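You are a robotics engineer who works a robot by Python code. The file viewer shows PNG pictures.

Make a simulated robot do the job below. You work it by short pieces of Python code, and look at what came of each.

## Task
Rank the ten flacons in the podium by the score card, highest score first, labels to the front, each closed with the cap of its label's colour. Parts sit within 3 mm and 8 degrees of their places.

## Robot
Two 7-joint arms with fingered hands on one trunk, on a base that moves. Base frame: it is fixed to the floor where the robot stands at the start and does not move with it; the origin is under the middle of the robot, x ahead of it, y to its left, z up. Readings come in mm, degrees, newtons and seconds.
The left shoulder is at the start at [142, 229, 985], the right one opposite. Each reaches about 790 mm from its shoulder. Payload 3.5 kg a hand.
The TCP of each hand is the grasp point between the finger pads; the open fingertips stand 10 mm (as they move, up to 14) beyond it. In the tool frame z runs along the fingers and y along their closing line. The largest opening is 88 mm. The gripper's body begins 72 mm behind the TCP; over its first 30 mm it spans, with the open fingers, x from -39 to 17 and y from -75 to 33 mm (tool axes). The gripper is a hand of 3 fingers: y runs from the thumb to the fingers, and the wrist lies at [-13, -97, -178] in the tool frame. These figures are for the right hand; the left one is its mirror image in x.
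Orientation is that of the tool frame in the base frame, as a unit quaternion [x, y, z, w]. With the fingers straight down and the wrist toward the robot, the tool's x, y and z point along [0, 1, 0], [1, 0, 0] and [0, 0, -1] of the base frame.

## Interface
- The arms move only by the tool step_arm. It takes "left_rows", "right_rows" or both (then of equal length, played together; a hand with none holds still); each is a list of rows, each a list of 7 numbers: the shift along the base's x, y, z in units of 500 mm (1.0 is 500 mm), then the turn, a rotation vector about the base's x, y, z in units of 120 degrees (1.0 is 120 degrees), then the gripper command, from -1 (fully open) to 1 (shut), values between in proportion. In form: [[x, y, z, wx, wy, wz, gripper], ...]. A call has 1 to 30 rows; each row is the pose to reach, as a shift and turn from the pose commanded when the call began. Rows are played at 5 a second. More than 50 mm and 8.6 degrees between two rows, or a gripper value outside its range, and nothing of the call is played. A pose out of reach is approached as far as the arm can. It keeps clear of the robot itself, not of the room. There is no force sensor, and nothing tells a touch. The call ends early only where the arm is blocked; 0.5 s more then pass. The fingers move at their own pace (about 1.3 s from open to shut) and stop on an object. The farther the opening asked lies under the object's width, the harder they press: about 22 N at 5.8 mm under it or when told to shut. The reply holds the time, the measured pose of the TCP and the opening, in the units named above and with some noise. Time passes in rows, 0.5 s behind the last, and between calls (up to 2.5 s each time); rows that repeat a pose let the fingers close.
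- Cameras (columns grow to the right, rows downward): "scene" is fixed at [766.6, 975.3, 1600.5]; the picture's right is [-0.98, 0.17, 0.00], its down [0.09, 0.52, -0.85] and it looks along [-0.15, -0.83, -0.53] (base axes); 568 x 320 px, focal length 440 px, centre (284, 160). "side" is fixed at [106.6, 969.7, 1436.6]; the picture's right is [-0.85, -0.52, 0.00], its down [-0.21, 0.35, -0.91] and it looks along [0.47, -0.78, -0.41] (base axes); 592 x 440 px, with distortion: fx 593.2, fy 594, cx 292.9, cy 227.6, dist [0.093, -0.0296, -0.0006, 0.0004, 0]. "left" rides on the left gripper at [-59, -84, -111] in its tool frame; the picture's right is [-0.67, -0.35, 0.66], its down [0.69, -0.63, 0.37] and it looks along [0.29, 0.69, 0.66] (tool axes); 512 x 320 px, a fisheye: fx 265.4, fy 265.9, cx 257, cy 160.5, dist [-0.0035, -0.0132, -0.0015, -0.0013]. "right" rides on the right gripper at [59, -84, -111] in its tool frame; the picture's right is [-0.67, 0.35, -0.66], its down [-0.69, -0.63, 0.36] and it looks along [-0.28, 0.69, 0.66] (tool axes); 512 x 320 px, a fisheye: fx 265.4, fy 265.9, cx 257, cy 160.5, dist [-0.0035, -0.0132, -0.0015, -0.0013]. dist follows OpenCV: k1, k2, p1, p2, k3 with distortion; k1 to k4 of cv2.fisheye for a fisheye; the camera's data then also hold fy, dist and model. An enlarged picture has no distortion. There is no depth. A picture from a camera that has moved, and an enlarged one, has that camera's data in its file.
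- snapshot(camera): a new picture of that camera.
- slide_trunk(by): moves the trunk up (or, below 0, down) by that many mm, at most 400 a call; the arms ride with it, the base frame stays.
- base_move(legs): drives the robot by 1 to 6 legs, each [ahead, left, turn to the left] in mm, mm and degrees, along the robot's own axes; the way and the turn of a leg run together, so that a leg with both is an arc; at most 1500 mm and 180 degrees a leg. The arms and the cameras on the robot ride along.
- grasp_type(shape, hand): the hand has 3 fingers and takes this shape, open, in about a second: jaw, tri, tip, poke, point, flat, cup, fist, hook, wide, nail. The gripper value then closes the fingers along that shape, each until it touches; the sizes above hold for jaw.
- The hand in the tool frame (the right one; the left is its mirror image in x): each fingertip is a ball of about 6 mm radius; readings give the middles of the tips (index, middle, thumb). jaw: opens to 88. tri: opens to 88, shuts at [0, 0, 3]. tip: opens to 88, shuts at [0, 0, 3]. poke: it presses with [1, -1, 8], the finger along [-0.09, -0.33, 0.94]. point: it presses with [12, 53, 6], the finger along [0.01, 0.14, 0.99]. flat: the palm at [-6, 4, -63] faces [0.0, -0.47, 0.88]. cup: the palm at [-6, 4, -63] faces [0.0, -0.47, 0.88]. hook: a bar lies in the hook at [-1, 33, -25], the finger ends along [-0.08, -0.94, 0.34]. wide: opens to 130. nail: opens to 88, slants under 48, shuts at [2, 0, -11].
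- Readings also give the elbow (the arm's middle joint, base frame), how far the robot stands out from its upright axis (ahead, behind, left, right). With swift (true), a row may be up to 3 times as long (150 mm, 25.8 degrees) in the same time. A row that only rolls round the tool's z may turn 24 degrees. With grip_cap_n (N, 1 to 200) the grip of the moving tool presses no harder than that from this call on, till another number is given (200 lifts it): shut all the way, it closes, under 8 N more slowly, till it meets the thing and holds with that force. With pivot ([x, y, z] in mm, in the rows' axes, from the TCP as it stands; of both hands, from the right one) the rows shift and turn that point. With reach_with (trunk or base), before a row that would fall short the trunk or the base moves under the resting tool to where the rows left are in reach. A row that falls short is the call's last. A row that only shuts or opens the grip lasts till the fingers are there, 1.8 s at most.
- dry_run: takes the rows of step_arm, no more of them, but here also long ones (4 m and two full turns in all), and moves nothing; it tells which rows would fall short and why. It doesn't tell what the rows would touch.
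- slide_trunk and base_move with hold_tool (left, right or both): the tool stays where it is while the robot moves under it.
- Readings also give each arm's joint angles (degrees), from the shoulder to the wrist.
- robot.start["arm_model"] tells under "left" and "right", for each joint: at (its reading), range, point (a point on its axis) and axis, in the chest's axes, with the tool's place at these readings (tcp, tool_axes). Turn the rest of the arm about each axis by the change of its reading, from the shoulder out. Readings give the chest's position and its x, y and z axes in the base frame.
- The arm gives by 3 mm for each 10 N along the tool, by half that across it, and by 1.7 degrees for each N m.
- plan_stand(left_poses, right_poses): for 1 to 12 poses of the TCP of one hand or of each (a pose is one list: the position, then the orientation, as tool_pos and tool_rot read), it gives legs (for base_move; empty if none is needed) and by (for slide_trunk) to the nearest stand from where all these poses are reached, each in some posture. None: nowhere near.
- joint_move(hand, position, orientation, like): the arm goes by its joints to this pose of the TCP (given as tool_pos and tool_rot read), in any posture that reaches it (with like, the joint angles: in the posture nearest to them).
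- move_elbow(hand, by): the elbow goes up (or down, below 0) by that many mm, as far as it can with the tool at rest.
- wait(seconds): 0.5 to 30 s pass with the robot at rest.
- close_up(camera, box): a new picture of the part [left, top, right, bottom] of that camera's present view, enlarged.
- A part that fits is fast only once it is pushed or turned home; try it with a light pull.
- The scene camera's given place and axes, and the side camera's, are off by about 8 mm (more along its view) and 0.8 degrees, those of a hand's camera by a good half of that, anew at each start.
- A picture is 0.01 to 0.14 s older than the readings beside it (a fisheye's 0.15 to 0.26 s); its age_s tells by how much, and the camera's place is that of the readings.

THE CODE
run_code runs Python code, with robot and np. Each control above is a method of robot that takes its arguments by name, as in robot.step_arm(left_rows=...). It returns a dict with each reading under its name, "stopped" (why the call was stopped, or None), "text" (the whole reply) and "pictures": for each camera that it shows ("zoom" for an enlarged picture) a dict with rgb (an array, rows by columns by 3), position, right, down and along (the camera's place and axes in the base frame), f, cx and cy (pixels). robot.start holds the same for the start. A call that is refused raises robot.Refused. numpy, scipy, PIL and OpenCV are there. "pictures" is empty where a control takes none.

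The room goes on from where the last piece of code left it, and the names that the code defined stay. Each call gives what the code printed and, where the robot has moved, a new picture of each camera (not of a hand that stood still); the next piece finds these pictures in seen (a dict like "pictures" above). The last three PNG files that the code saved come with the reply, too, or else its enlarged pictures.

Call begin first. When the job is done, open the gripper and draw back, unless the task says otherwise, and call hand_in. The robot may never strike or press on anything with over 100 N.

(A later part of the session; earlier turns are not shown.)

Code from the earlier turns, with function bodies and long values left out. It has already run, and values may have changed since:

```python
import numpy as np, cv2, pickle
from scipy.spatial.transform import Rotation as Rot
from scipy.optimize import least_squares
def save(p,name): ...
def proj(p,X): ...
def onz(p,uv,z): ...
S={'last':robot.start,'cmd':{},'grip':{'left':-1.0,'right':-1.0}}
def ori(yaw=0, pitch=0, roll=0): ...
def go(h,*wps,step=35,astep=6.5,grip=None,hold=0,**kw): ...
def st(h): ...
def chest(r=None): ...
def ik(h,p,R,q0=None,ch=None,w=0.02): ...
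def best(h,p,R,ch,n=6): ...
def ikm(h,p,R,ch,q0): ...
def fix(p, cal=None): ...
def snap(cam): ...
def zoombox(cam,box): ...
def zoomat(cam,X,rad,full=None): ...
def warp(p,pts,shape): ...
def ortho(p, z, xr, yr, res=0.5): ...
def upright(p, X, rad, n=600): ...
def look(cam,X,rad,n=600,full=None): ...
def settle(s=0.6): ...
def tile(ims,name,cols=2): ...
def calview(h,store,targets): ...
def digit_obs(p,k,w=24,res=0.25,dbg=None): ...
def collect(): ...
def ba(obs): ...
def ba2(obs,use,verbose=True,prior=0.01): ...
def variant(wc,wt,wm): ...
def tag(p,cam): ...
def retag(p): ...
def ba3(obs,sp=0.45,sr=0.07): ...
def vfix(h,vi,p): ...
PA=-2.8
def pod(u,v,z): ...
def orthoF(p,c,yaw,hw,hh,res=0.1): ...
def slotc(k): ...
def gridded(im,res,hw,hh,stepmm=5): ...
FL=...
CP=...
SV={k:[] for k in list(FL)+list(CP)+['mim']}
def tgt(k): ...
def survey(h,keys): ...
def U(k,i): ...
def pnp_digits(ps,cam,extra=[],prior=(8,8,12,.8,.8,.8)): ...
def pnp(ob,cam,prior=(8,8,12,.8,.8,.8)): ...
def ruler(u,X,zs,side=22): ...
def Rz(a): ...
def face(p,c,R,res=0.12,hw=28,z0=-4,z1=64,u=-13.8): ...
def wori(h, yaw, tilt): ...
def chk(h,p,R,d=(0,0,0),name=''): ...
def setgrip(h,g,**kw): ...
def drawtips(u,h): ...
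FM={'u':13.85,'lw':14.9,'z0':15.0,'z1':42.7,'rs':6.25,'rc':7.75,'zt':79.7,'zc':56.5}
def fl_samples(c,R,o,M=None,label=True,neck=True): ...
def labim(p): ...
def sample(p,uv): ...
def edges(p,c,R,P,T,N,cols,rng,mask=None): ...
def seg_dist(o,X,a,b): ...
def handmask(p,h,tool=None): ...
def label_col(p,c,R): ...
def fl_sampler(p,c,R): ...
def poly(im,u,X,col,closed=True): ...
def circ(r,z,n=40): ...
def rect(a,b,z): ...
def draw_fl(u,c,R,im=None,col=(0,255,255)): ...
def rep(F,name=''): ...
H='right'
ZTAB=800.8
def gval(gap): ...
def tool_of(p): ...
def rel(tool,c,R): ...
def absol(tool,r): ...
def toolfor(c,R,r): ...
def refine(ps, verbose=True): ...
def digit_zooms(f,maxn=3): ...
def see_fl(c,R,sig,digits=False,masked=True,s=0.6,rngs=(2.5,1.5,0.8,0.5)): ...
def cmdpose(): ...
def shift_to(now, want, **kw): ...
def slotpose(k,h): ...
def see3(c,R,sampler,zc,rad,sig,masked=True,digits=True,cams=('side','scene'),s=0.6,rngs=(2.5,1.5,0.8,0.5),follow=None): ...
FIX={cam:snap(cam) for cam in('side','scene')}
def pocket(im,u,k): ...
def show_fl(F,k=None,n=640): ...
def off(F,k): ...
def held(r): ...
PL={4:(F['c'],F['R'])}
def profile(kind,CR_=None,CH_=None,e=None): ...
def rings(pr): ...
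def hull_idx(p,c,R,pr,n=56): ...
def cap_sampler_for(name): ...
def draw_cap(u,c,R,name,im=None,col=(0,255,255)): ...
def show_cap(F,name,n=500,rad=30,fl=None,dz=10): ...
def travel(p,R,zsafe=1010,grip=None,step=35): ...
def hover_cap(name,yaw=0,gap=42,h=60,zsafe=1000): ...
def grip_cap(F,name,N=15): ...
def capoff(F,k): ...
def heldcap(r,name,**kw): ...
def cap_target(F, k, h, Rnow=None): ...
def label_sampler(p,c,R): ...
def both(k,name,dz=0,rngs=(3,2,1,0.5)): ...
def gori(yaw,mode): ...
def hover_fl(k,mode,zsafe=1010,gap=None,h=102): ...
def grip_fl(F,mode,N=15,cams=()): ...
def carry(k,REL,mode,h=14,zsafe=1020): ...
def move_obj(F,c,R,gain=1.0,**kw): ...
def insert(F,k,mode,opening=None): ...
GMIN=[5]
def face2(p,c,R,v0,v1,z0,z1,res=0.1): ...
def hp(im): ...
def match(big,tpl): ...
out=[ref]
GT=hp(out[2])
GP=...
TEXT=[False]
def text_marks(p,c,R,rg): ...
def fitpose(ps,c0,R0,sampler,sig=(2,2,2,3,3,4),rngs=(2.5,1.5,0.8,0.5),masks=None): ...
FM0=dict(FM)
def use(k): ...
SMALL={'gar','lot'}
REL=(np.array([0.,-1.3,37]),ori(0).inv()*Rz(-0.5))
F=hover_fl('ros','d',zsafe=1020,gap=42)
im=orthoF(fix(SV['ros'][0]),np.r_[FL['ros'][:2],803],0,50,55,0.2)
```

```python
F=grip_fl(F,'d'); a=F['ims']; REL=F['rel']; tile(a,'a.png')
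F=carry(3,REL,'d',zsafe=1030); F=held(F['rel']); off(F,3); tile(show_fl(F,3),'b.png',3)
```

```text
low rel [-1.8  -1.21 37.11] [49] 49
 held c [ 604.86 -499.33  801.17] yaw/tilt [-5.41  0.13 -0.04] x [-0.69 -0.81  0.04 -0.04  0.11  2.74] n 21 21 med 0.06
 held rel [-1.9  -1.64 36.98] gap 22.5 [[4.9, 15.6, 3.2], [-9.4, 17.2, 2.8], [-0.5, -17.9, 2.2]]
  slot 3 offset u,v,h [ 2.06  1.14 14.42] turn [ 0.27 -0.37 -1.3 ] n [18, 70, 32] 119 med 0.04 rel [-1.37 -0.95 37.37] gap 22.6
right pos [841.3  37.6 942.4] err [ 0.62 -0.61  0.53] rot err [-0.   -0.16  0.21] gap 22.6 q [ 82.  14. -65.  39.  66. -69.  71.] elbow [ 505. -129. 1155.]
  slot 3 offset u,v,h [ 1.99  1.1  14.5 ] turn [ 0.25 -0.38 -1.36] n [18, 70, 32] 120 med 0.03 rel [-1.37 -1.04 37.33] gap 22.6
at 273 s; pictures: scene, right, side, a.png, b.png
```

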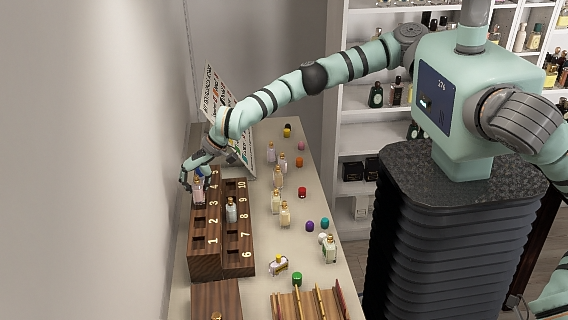

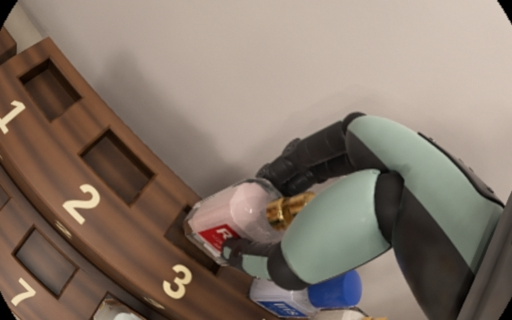

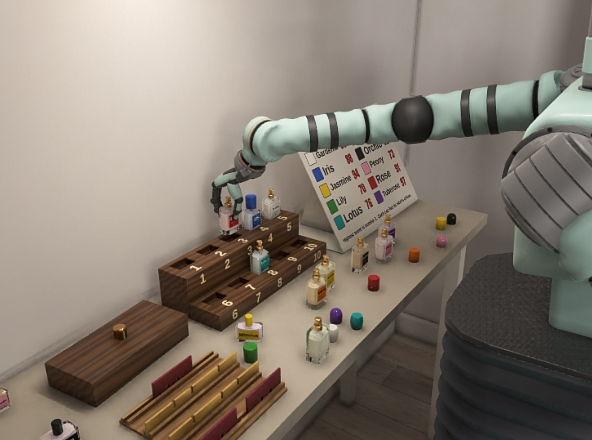

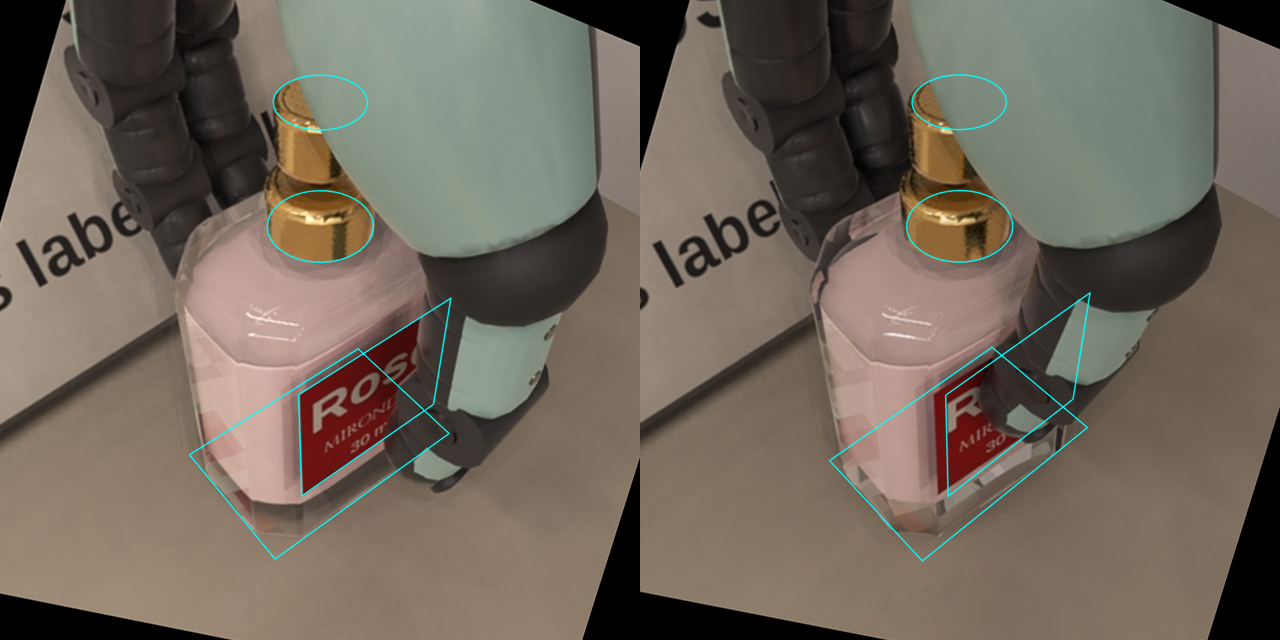

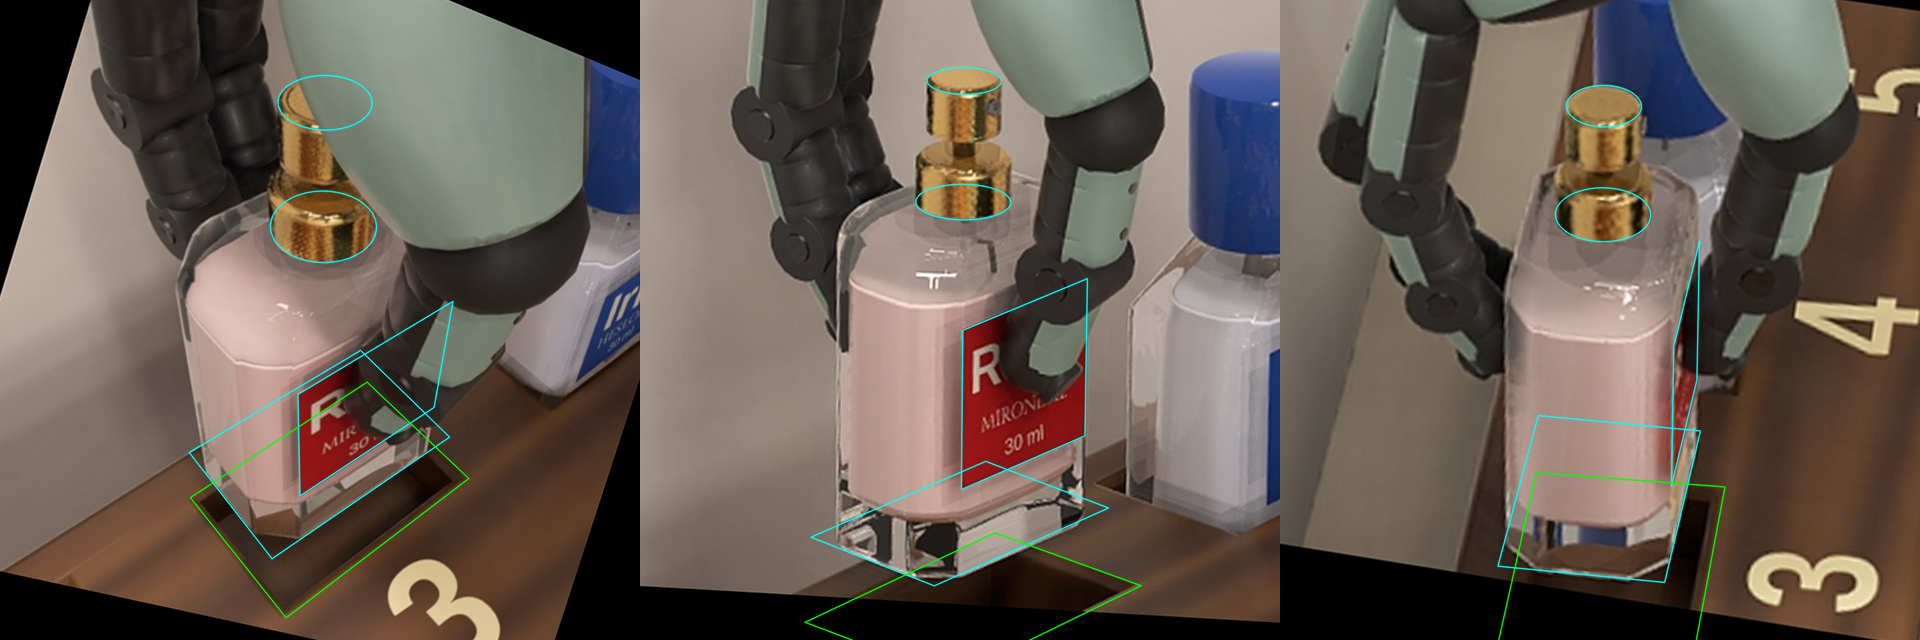

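```python
def label_col(p,c,R):
    pts=np.array([[-FM['u'],v,z] for v in np.linspace(6,13.5,9) for z in np.linspace(FM['z0']+2,FM['z0']+13,9)])
    return np.median(sample(p,proj(p,R.apply(pts)+c)),0)
F=insert(F,3,'d')
use('peo'); F=hover_fl('peo','w',zsafe=1030,gap=54); tile(show_fl(F)+[look('side',F['c']+[0,0,70],110,640,FIX['side'])],'a.png')
```

```text
slot 3 offset u,v,h [-0.86  0.55  3.14] turn [1.14 0.54 1.41] n [42, 69, 33] 143 med 0.05 rel [-0.53 -1.27 37.19] gap 22.3
  slot 3 offset u,v,h [0.25 0.45 3.01] turn [ 0.13 -0.09  0.64] n [42, 69, 34] 145 med 0.04 rel [-0.5  -1.16 37.32] gap 22.3
  slot 3 offset u,v,h [ 0.07  1.08 -5.45] turn [-0.03  0.3  -1.01] n [43, 70, 34] 145 med 0.04 rel [ 0.09 -1.28 37.41] gap 21.9
  slot 3 offset u,v,h [  0.24   0.52 -13.02] turn [-0.15 -0.08 -1.25] n [43, 70, 34] 145 med 0.03 rel [-0.04 -1.13 37.35] gap 21.9
placed:
  slot 3 offset u,v,h [  0.12   0.43 -12.97] turn [-0.13 -0.12 -1.39] n [89, 90, 34] 213 med 0.04 rel [  1.44  -0.84 109.65] gap 40.1
peo c [ 580.78 -200.88  800.84] yaw/tilt [-4.53  0.04  0.02] x [ 0.65 -1.23  0.04  0.02  0.04  0.24] n 89 88 med 0.03
 hover rel [ -1.91   0.37 101.59]
right pos [ 578.4 -200.1  903.2] err [ 0.15 -0.67  0.4 ] rot err [0.   0.   0.07] gap 53.0 q [ 36.  70. -40. 100. 126. -74. -41.] elbow [ 331. -429. 1123.]
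at 291 s; pictures: scene, right, side, b.png, a.png
```

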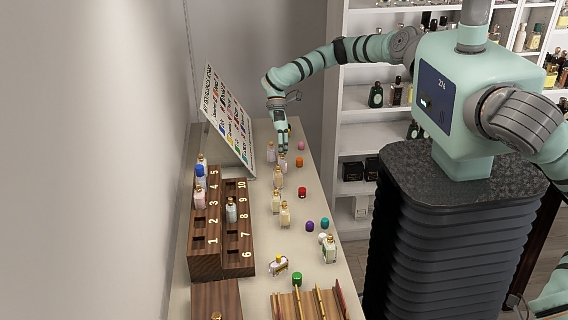

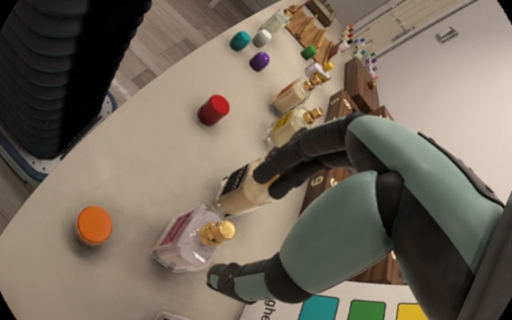

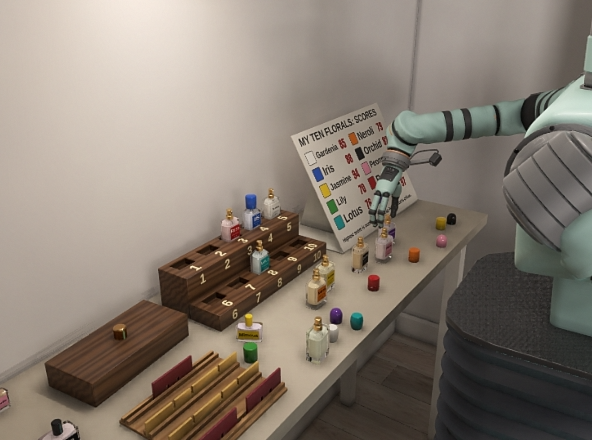

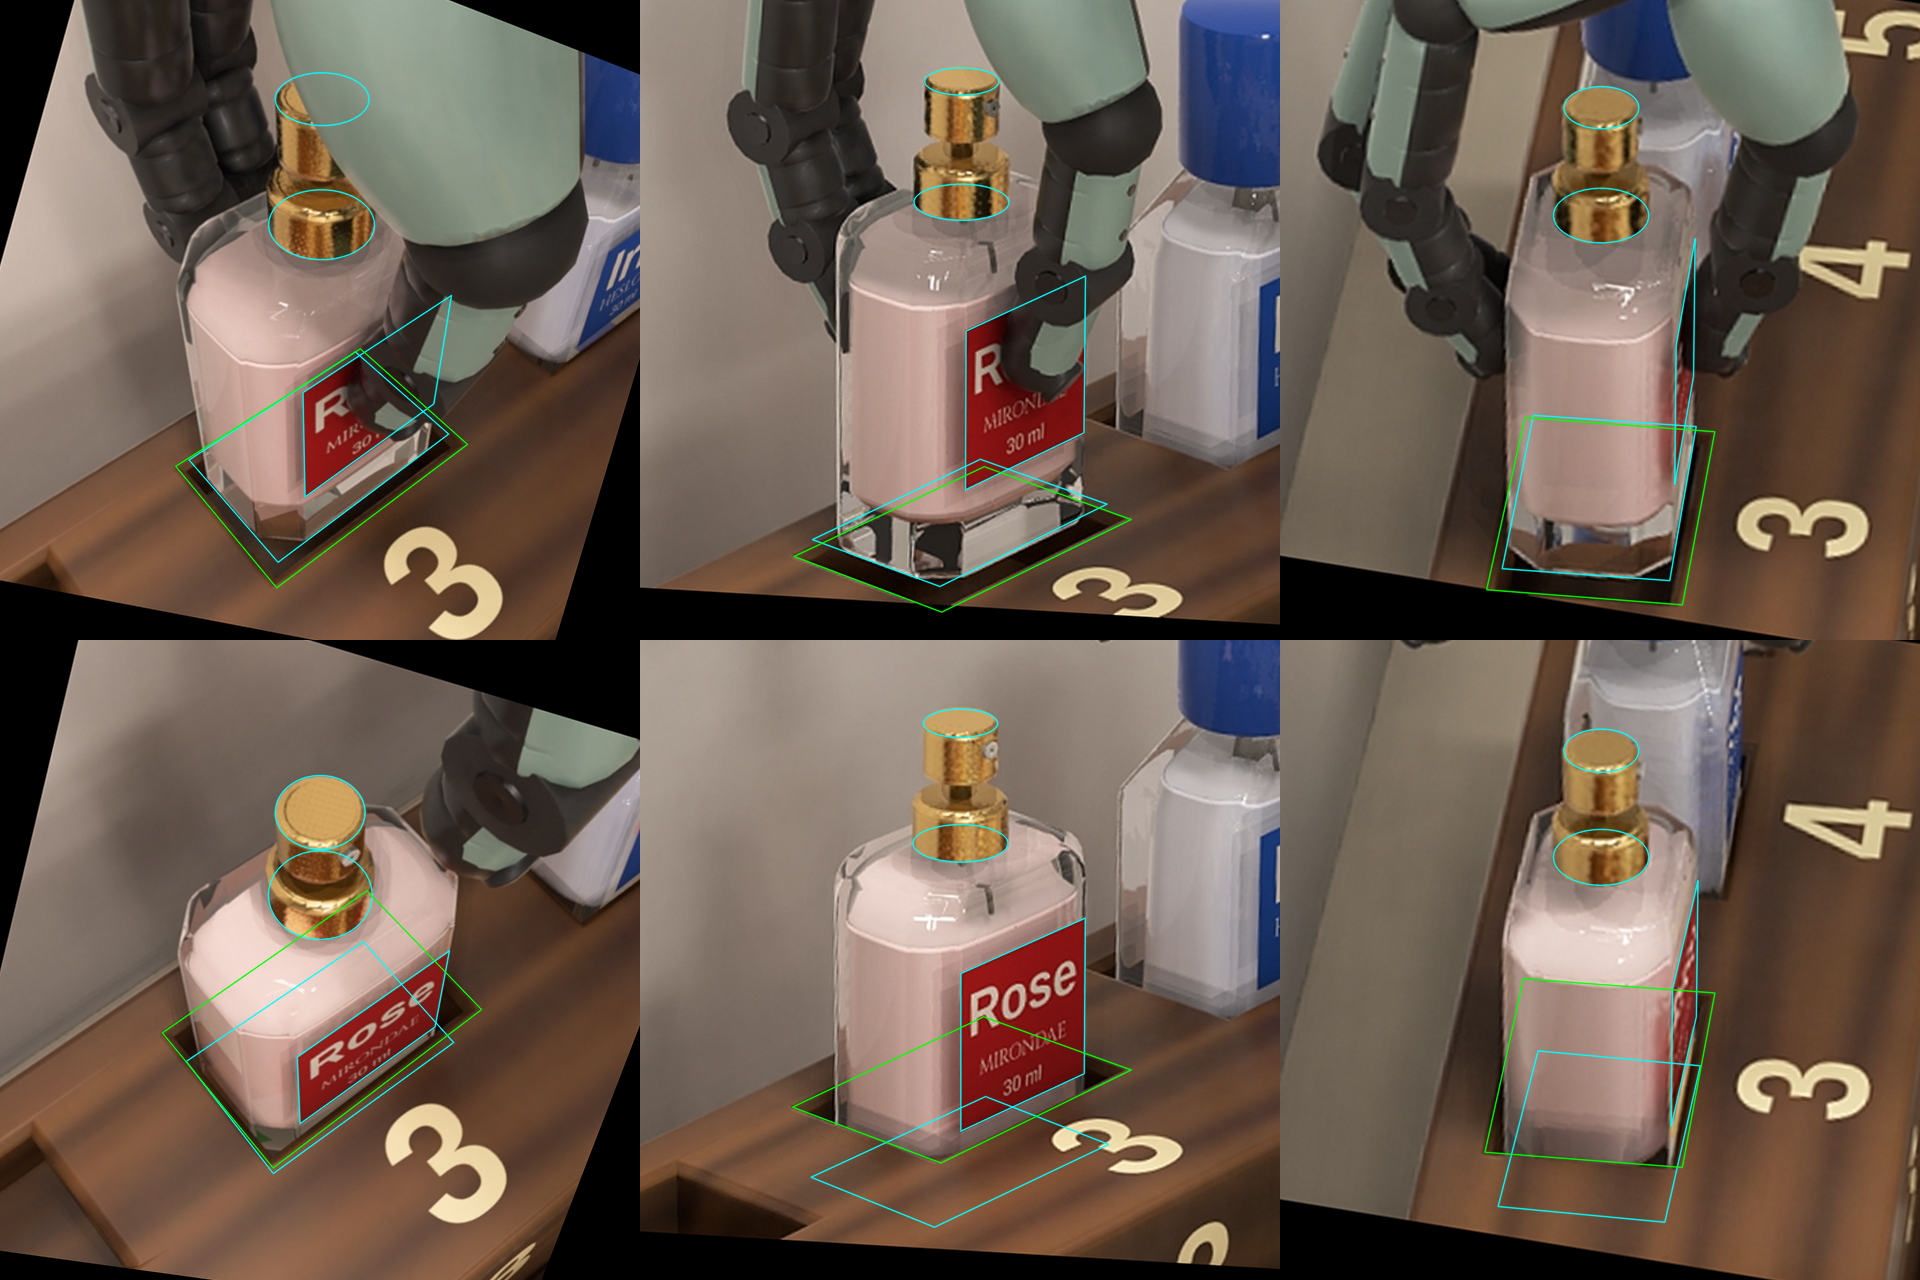

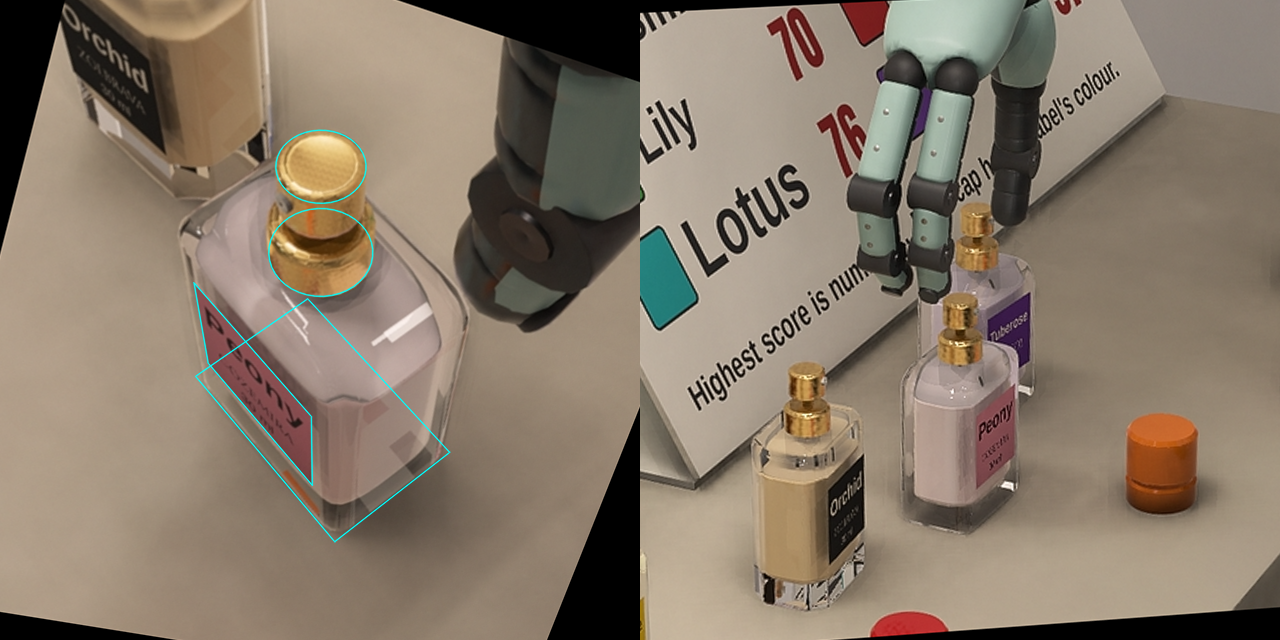

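```python
setgrip(H,gval(51)); print(S['last']['right_finger_gap'])
F=see3(F['c'],F['R'],fl_sampler,42,48,(2,2,0.5,.1,.1,2),digits=False,cams=())
F=grip_fl(F,'w'); a=F['ims']; REL=F['rel']; tile(a+[look('side',F['c']+[0,30,50],90,640,FIX['side'])],'a.png',3)
F=carry(9,REL,'w',h=30,zsafe=1030); F=held(F['rel']); off(F,9); tile(show_fl(F,9)+[look('side',F['c']+[0,30,30],90,640,FIX['side'])],'b.png',2)
```

```text
51.9
 low rel [-1.39  0.01 37.09] [77] 77
 held c [ 580.91 -201.28  801.3 ] yaw/tilt [-4.34  0.24  0.15] x [-0.11 -0.39  0.05  0.11  0.12  0.16] n 76 75 med 0.04
 held rel [-1.23 -0.41 36.93] gap 35.6 [[5.2, 24.2, 3.2], [-8.8, 24.2, 2.9], [0.3, -25.4, 2.1]]
  slot 9 offset u,v,h [-1.02  0.88 30.6 ] turn [-0.06  1.69 -0.94] n [74, 77, 6] 151 med 0.03 rel [-0.72 -0.75 37.  ] gap 35.0
right pos [756.5 -31.9 905.4] err [-0.03  1.14  1.57] rot err [-0.23  0.12  0.05] gap 35.0 q [ 70.  26. -48.  41. 121. -86. -47.] elbow [ 491. -217. 1112.]
  slot 9 offset u,v,h [-0.93  0.73 30.65] turn [-0.1   1.64 -0.97] n [74, 77, 5] 152 med 0.04 rel [-0.69 -0.88 37.04] gap 35.0
at 306 s; pictures: scene, right, side, a.png, b.png
```

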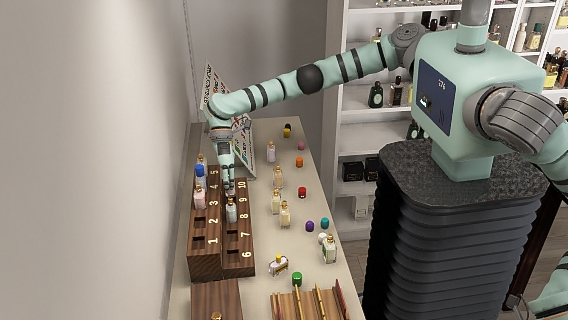

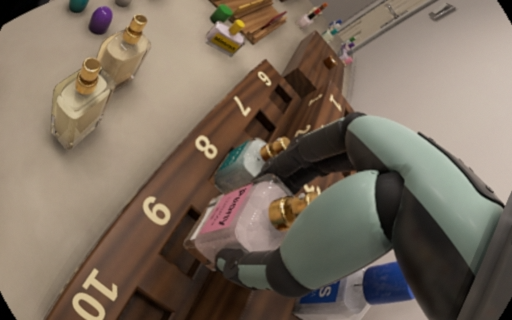

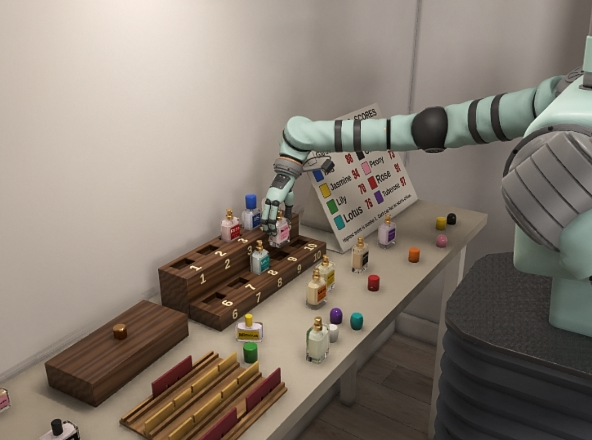

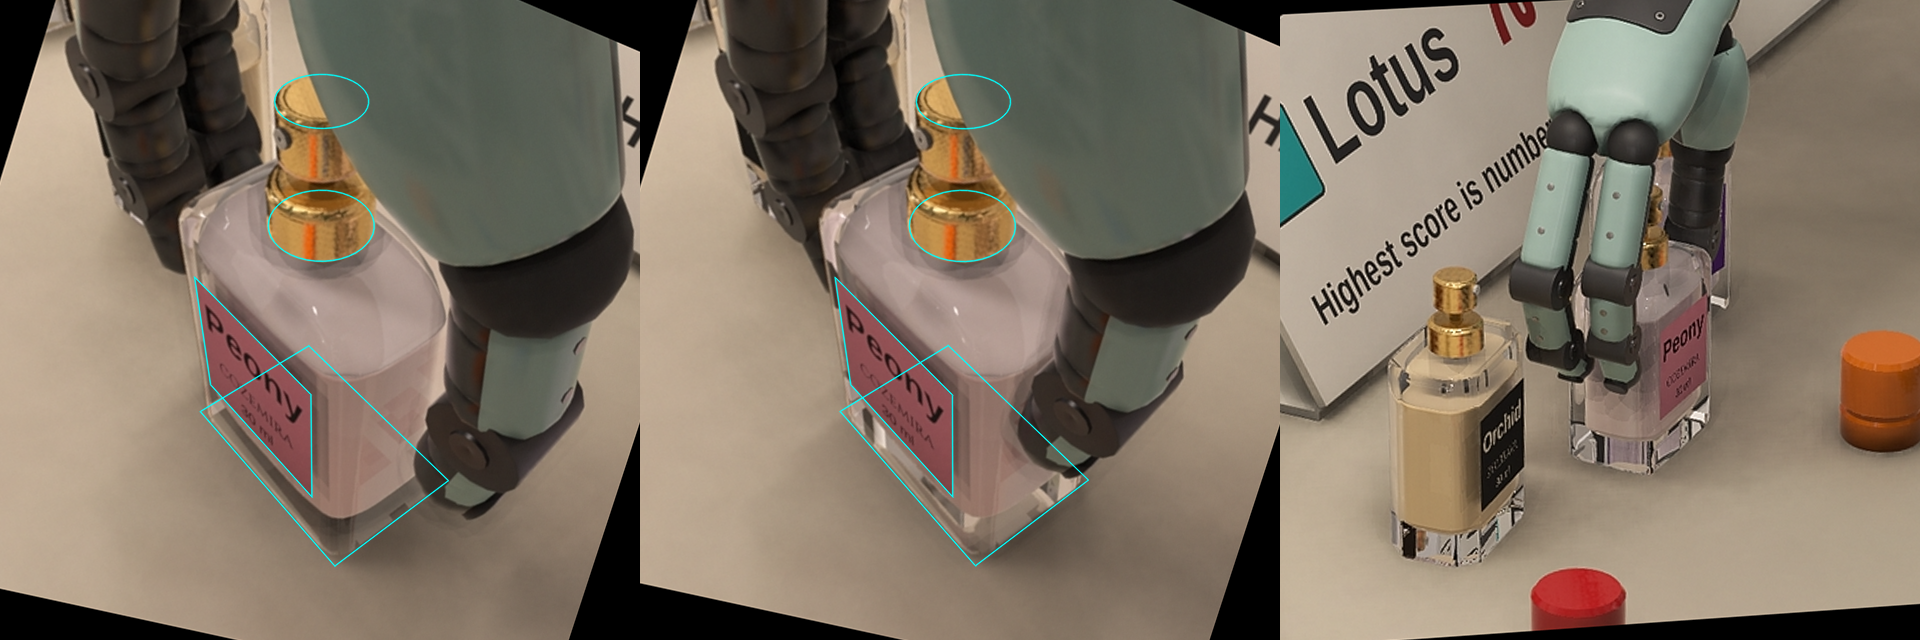

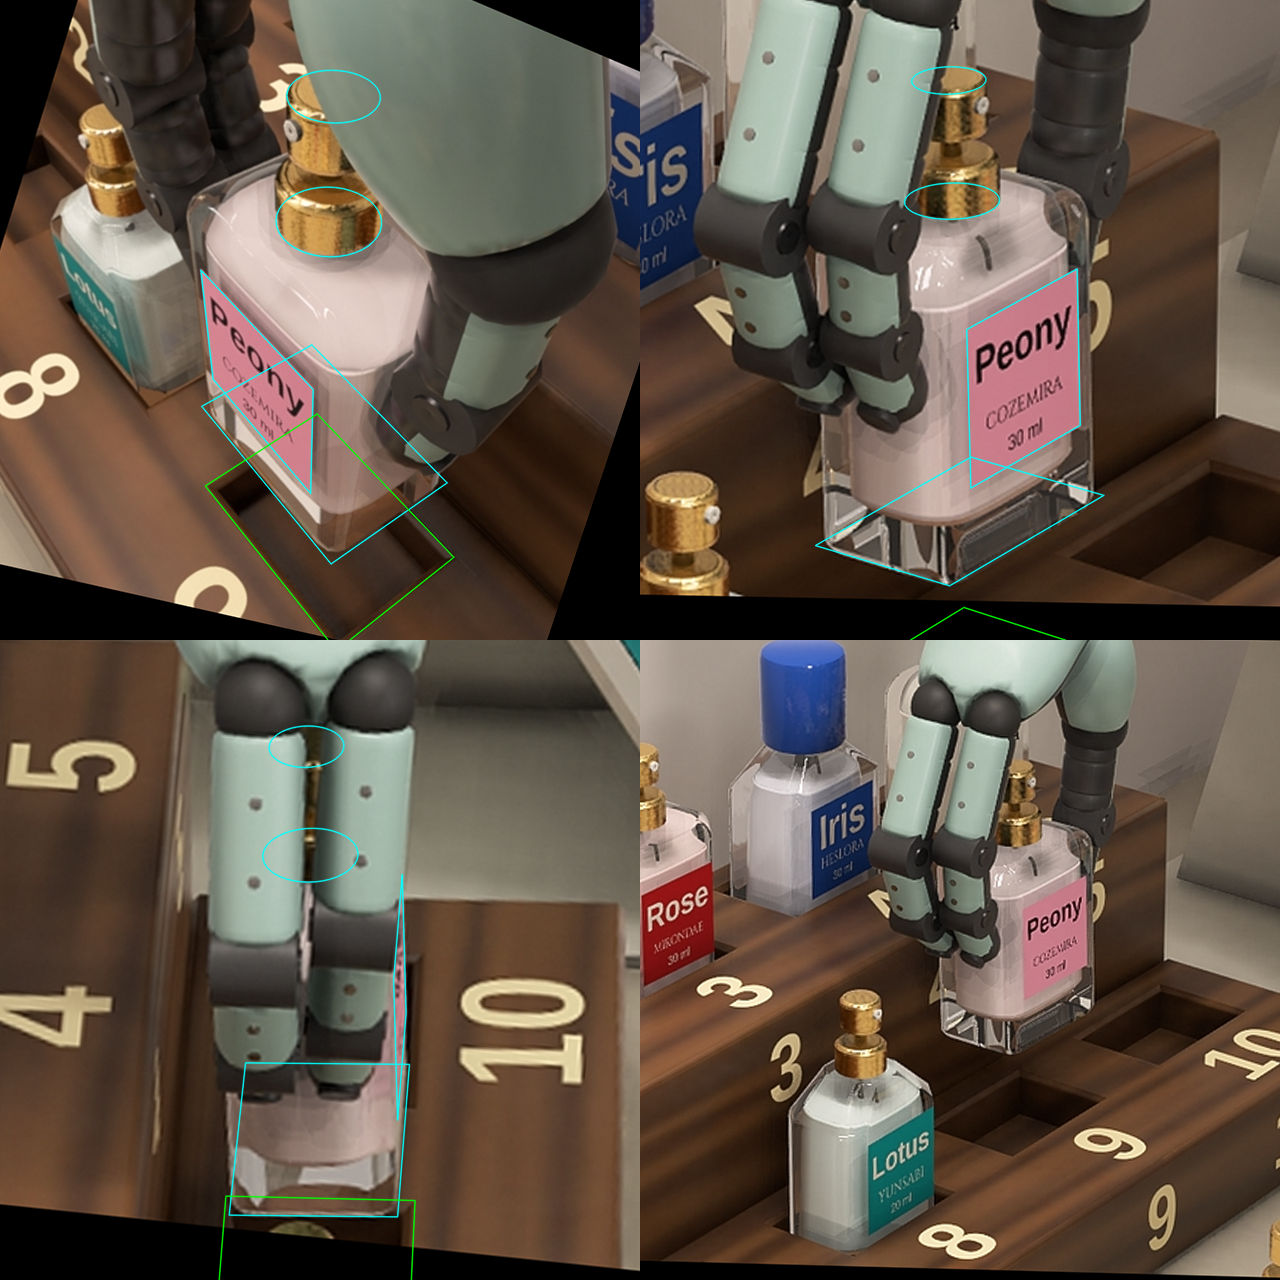

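```python
move_obj(F,*slotpose(9,12),step=6); F=held(F['rel']); off(F,9)
F=insert(F,9,'w',opening=49)
F=hover_cap('teal',yaw=45,gap=40,zsafe=1010); st(H); tile(show_cap(F,'teal')+[look('side',F['c']+[0,0,40],90,500,FIX['side']),look('scene',F['c']+[0,0,40],90,500,FIX['scene'])],'a.png',3)
```

```text
slot 9 offset u,v,h [ 0.52 -0.42 11.83] turn [0.02 0.01 1.19] n [74, 76, 7] 155 med 0.04 rel [-0.26 -1.02 36.9 ] gap 35.1
  slot 9 offset u,v,h [-0.23  0.11  4.03] turn [-0.08  0.22 -0.15] n [74, 77, 4] 154 med 0.04 rel [-0.27 -0.95 37.01] gap 35.1
  slot 9 offset u,v,h [-0.34  0.08 -4.83] turn [-0.07  0.27 -0.16] n [75, 76, 5] 154 med 0.05 rel [-0.24 -0.98 37.03] gap 35.1
  slot 9 offset u,v,h [ -0.27  -0.27 -13.16] turn [ 0.21  0.26 -0.03] n [74, 76, 6] 149 med 0.05 rel [-0.28 -0.96 36.67] gap 35.0
placed:
  slot 9 offset u,v,h [ -0.33  -0.33 -13.13] turn [ 0.17  0.11 -0.4 ] n [90, 90, 20] 200 med 0.05 rel [  0.57   0.12 108.25] gap 49.2
teal hover rel [-1.12 -1.46 59.8 ] c [508.58  85.08 800.92] [47] 42
right pos [508.5  86.5 860. ] err [ 0.84 -0.42 -0.8 ] rot err [-0.06  0.15  0.08] gap 39.6 q [ 58.  36. -79. 120.  49. -77.  80.] elbow [ 452. -278. 1067.]
at 321 s; pictures: scene, right, side, b.png, a.png
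```

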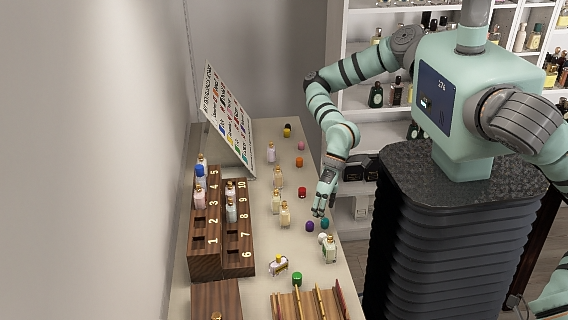

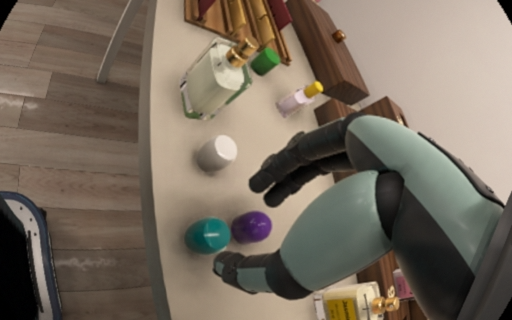

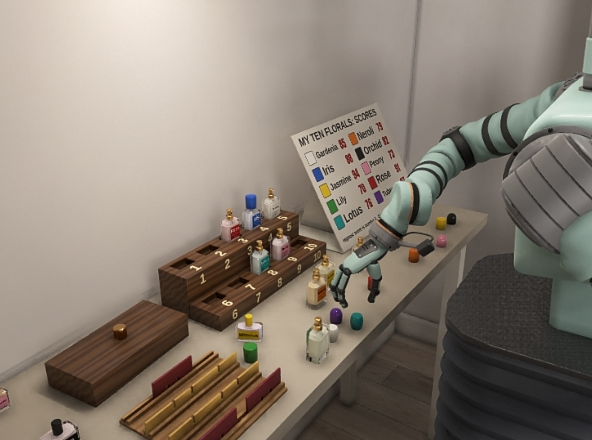

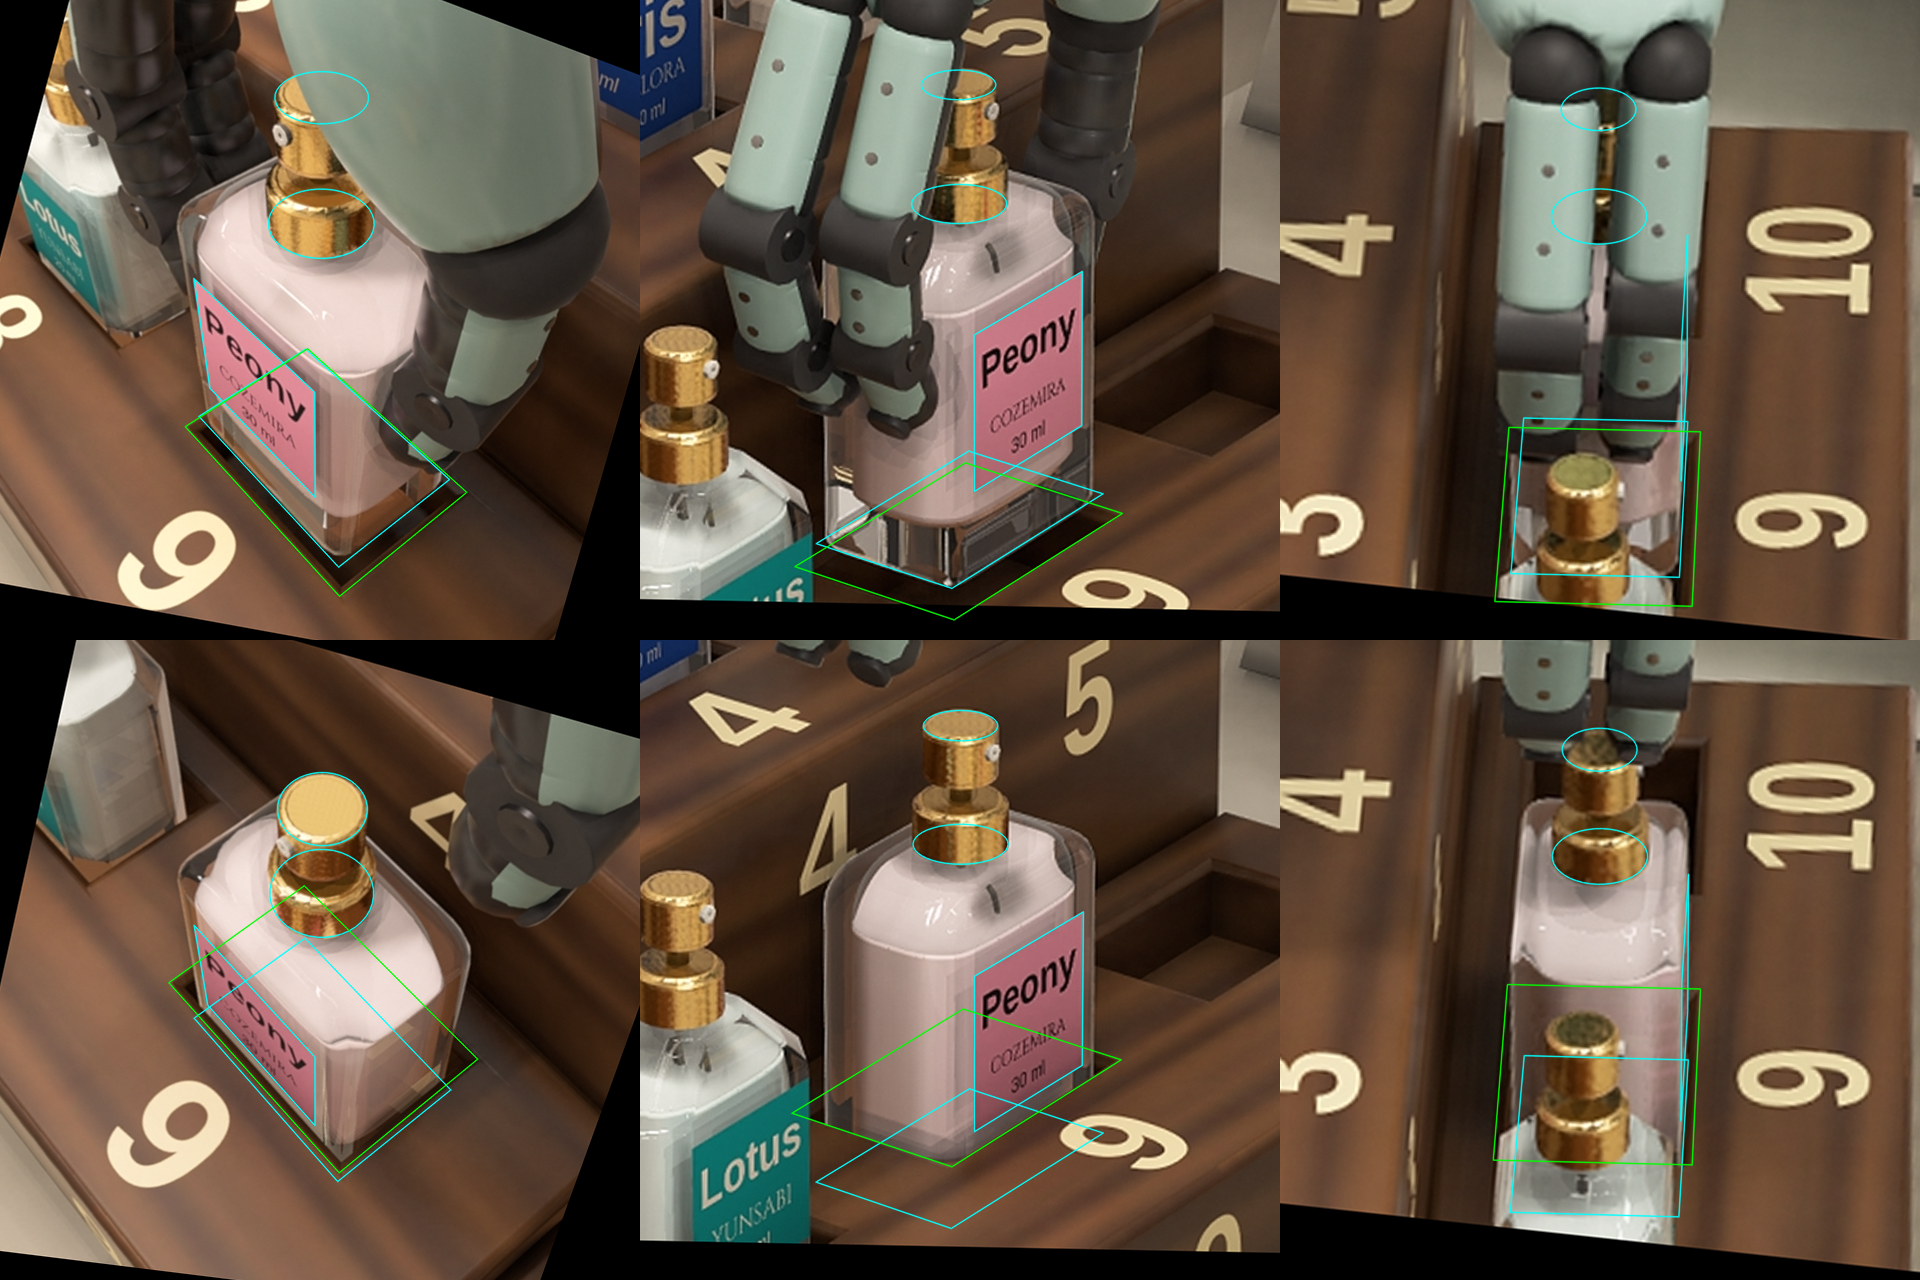

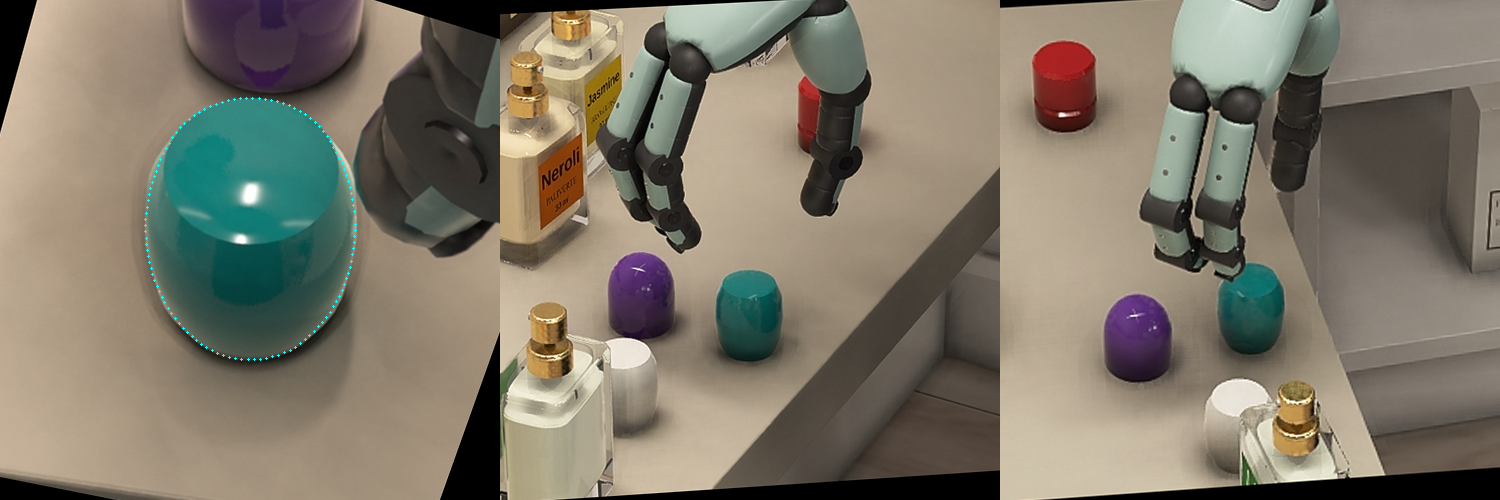

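```python
def hover_cap(name,yaw=0,gap=40,h=60,zsafe=1000):
    c=np.r_[CP[name][:2],ZTAB]; tR=ori(yaw)
    travel(c+[0,0,h]+tR.apply([2,0,0]),tR,zsafe,grip=gval(gap))
    F=see3(c,Rz(0),cap_sampler_for(name),14,30,(2,2,0.3,.05,.05,.01),digits=False,cams=()); print(name,'hover rel',F['rel'][0],'c',F['c'],F['per'],F['inl']); return F
def grip_cap(F,name,N=15,gz=16.3):
    tR=cmdpose()[1]; want=F['c']+[0,0,gz]+tR.apply([2,0,0]); p=cmdpose()[0]; d=want-F['tool'][0]
    go(H,(p+np.r_[d[:2],-5],tR,8),(p+d,tR,10))
    F=see3(F['c'],Rz(0),cap_sampler_for(name),14,30,(1.5,1.5,0.5,.05,.05,.01),digits=False,cams=()); print(' low rel',F['rel'][0],F['per'],F['inl']); a=show_cap(F,name)
    e=F['rel'][0]-[-2,0,gz]
    if np.abs(e).max()>4: tile(a,'err.png'); raise RuntimeError('cap off')
    if np.abs(e).max()>1.0: p=cmdpose()[0]; go(H,(p+0.8*tR.apply(e),tR))
    setgrip(H,gval(30)); setgrip(H,1.0,grip_cap_n=N)
    F=see3(F['c'],Rz(0),cap_sampler_for(name),14,30,(1.5,1.5,0.7,2,2,.01),digits=False,cams=()); print(' held rel',F['rel'][0],'tilt',np.degrees(F['R'].as_rotvec()),F['per'],F['inl'],'gap',S['last'][H+'_finger_gap'],S['last'][H+'_fingertips'])
    F['ims']=a+show_cap(F,name); return F
def carry_cap(k,name,REL,zsafe=1010,lift=True):
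    if lift: p,tR=cmdpose(); go(H,(p+[0,0,16],tR,6),(p+[0,0,60],tR,18))
    tR=ori(PA+(90 if k>5 else 0)); tp=PL[k][0]+[0,0,90]-tR.apply(REL[0])
    travel(tp,tR,zsafe); F=heldcap(REL,name); F=heldcap(F['rel'],name); capoff(F,k); st(H); return F
F=hover_cap('teal',yaw=100,gap=38,zsafe=870); st(H)
F=grip_cap(F,'teal',gz=16.8); tile(F['ims'],'a.png')
F=carry_cap(8,'teal',F['rel']); tile(show_cap(F,'teal',640,40,PL[8],0),'b.png',3)
```

```text
teal hover rel [-1.58 -1.03 60.12] c [510.08  84.3  800.93] [45] 41
right pos [507.1  85.7 861. ] err [0.35 0.19 0.2 ] rot err [ 0.24 -0.09  0.21] gap 39.7 q [ 76.  39. -92. 106.  98. -39. -15.] elbow [ 487. -272. 1150.]
 low rel [-2.41  0.68 17.28] [48] 41
 held rel [-3.08  0.3  16.14] tilt [ 1.2  -0.22 -0.  ] [33] 31 gap 19.0 [[4.9, 14.4, 4.2], [-9.5, 15.8, 2.9], [-0.6, -15.1, 2.6]]
  cap over 8 u,v,h [ 1.1   2.78 89.89] tilt [1.62 0.34] n [25, 35, 9] 67 med 0.05 rel [-3.72  0.84 16.49] gap 17.0
right pos [758.7  41.9 929.7] err [ 0.97  1.49 -0.07] rot err [-0.   -0.11  0.16] gap 17.0 q [ 82.  23. -72.  38. 138. -74. -47.] elbow [ 508. -175. 1157.]
at 336 s; pictures: scene, right, side, a.png, b.png
```

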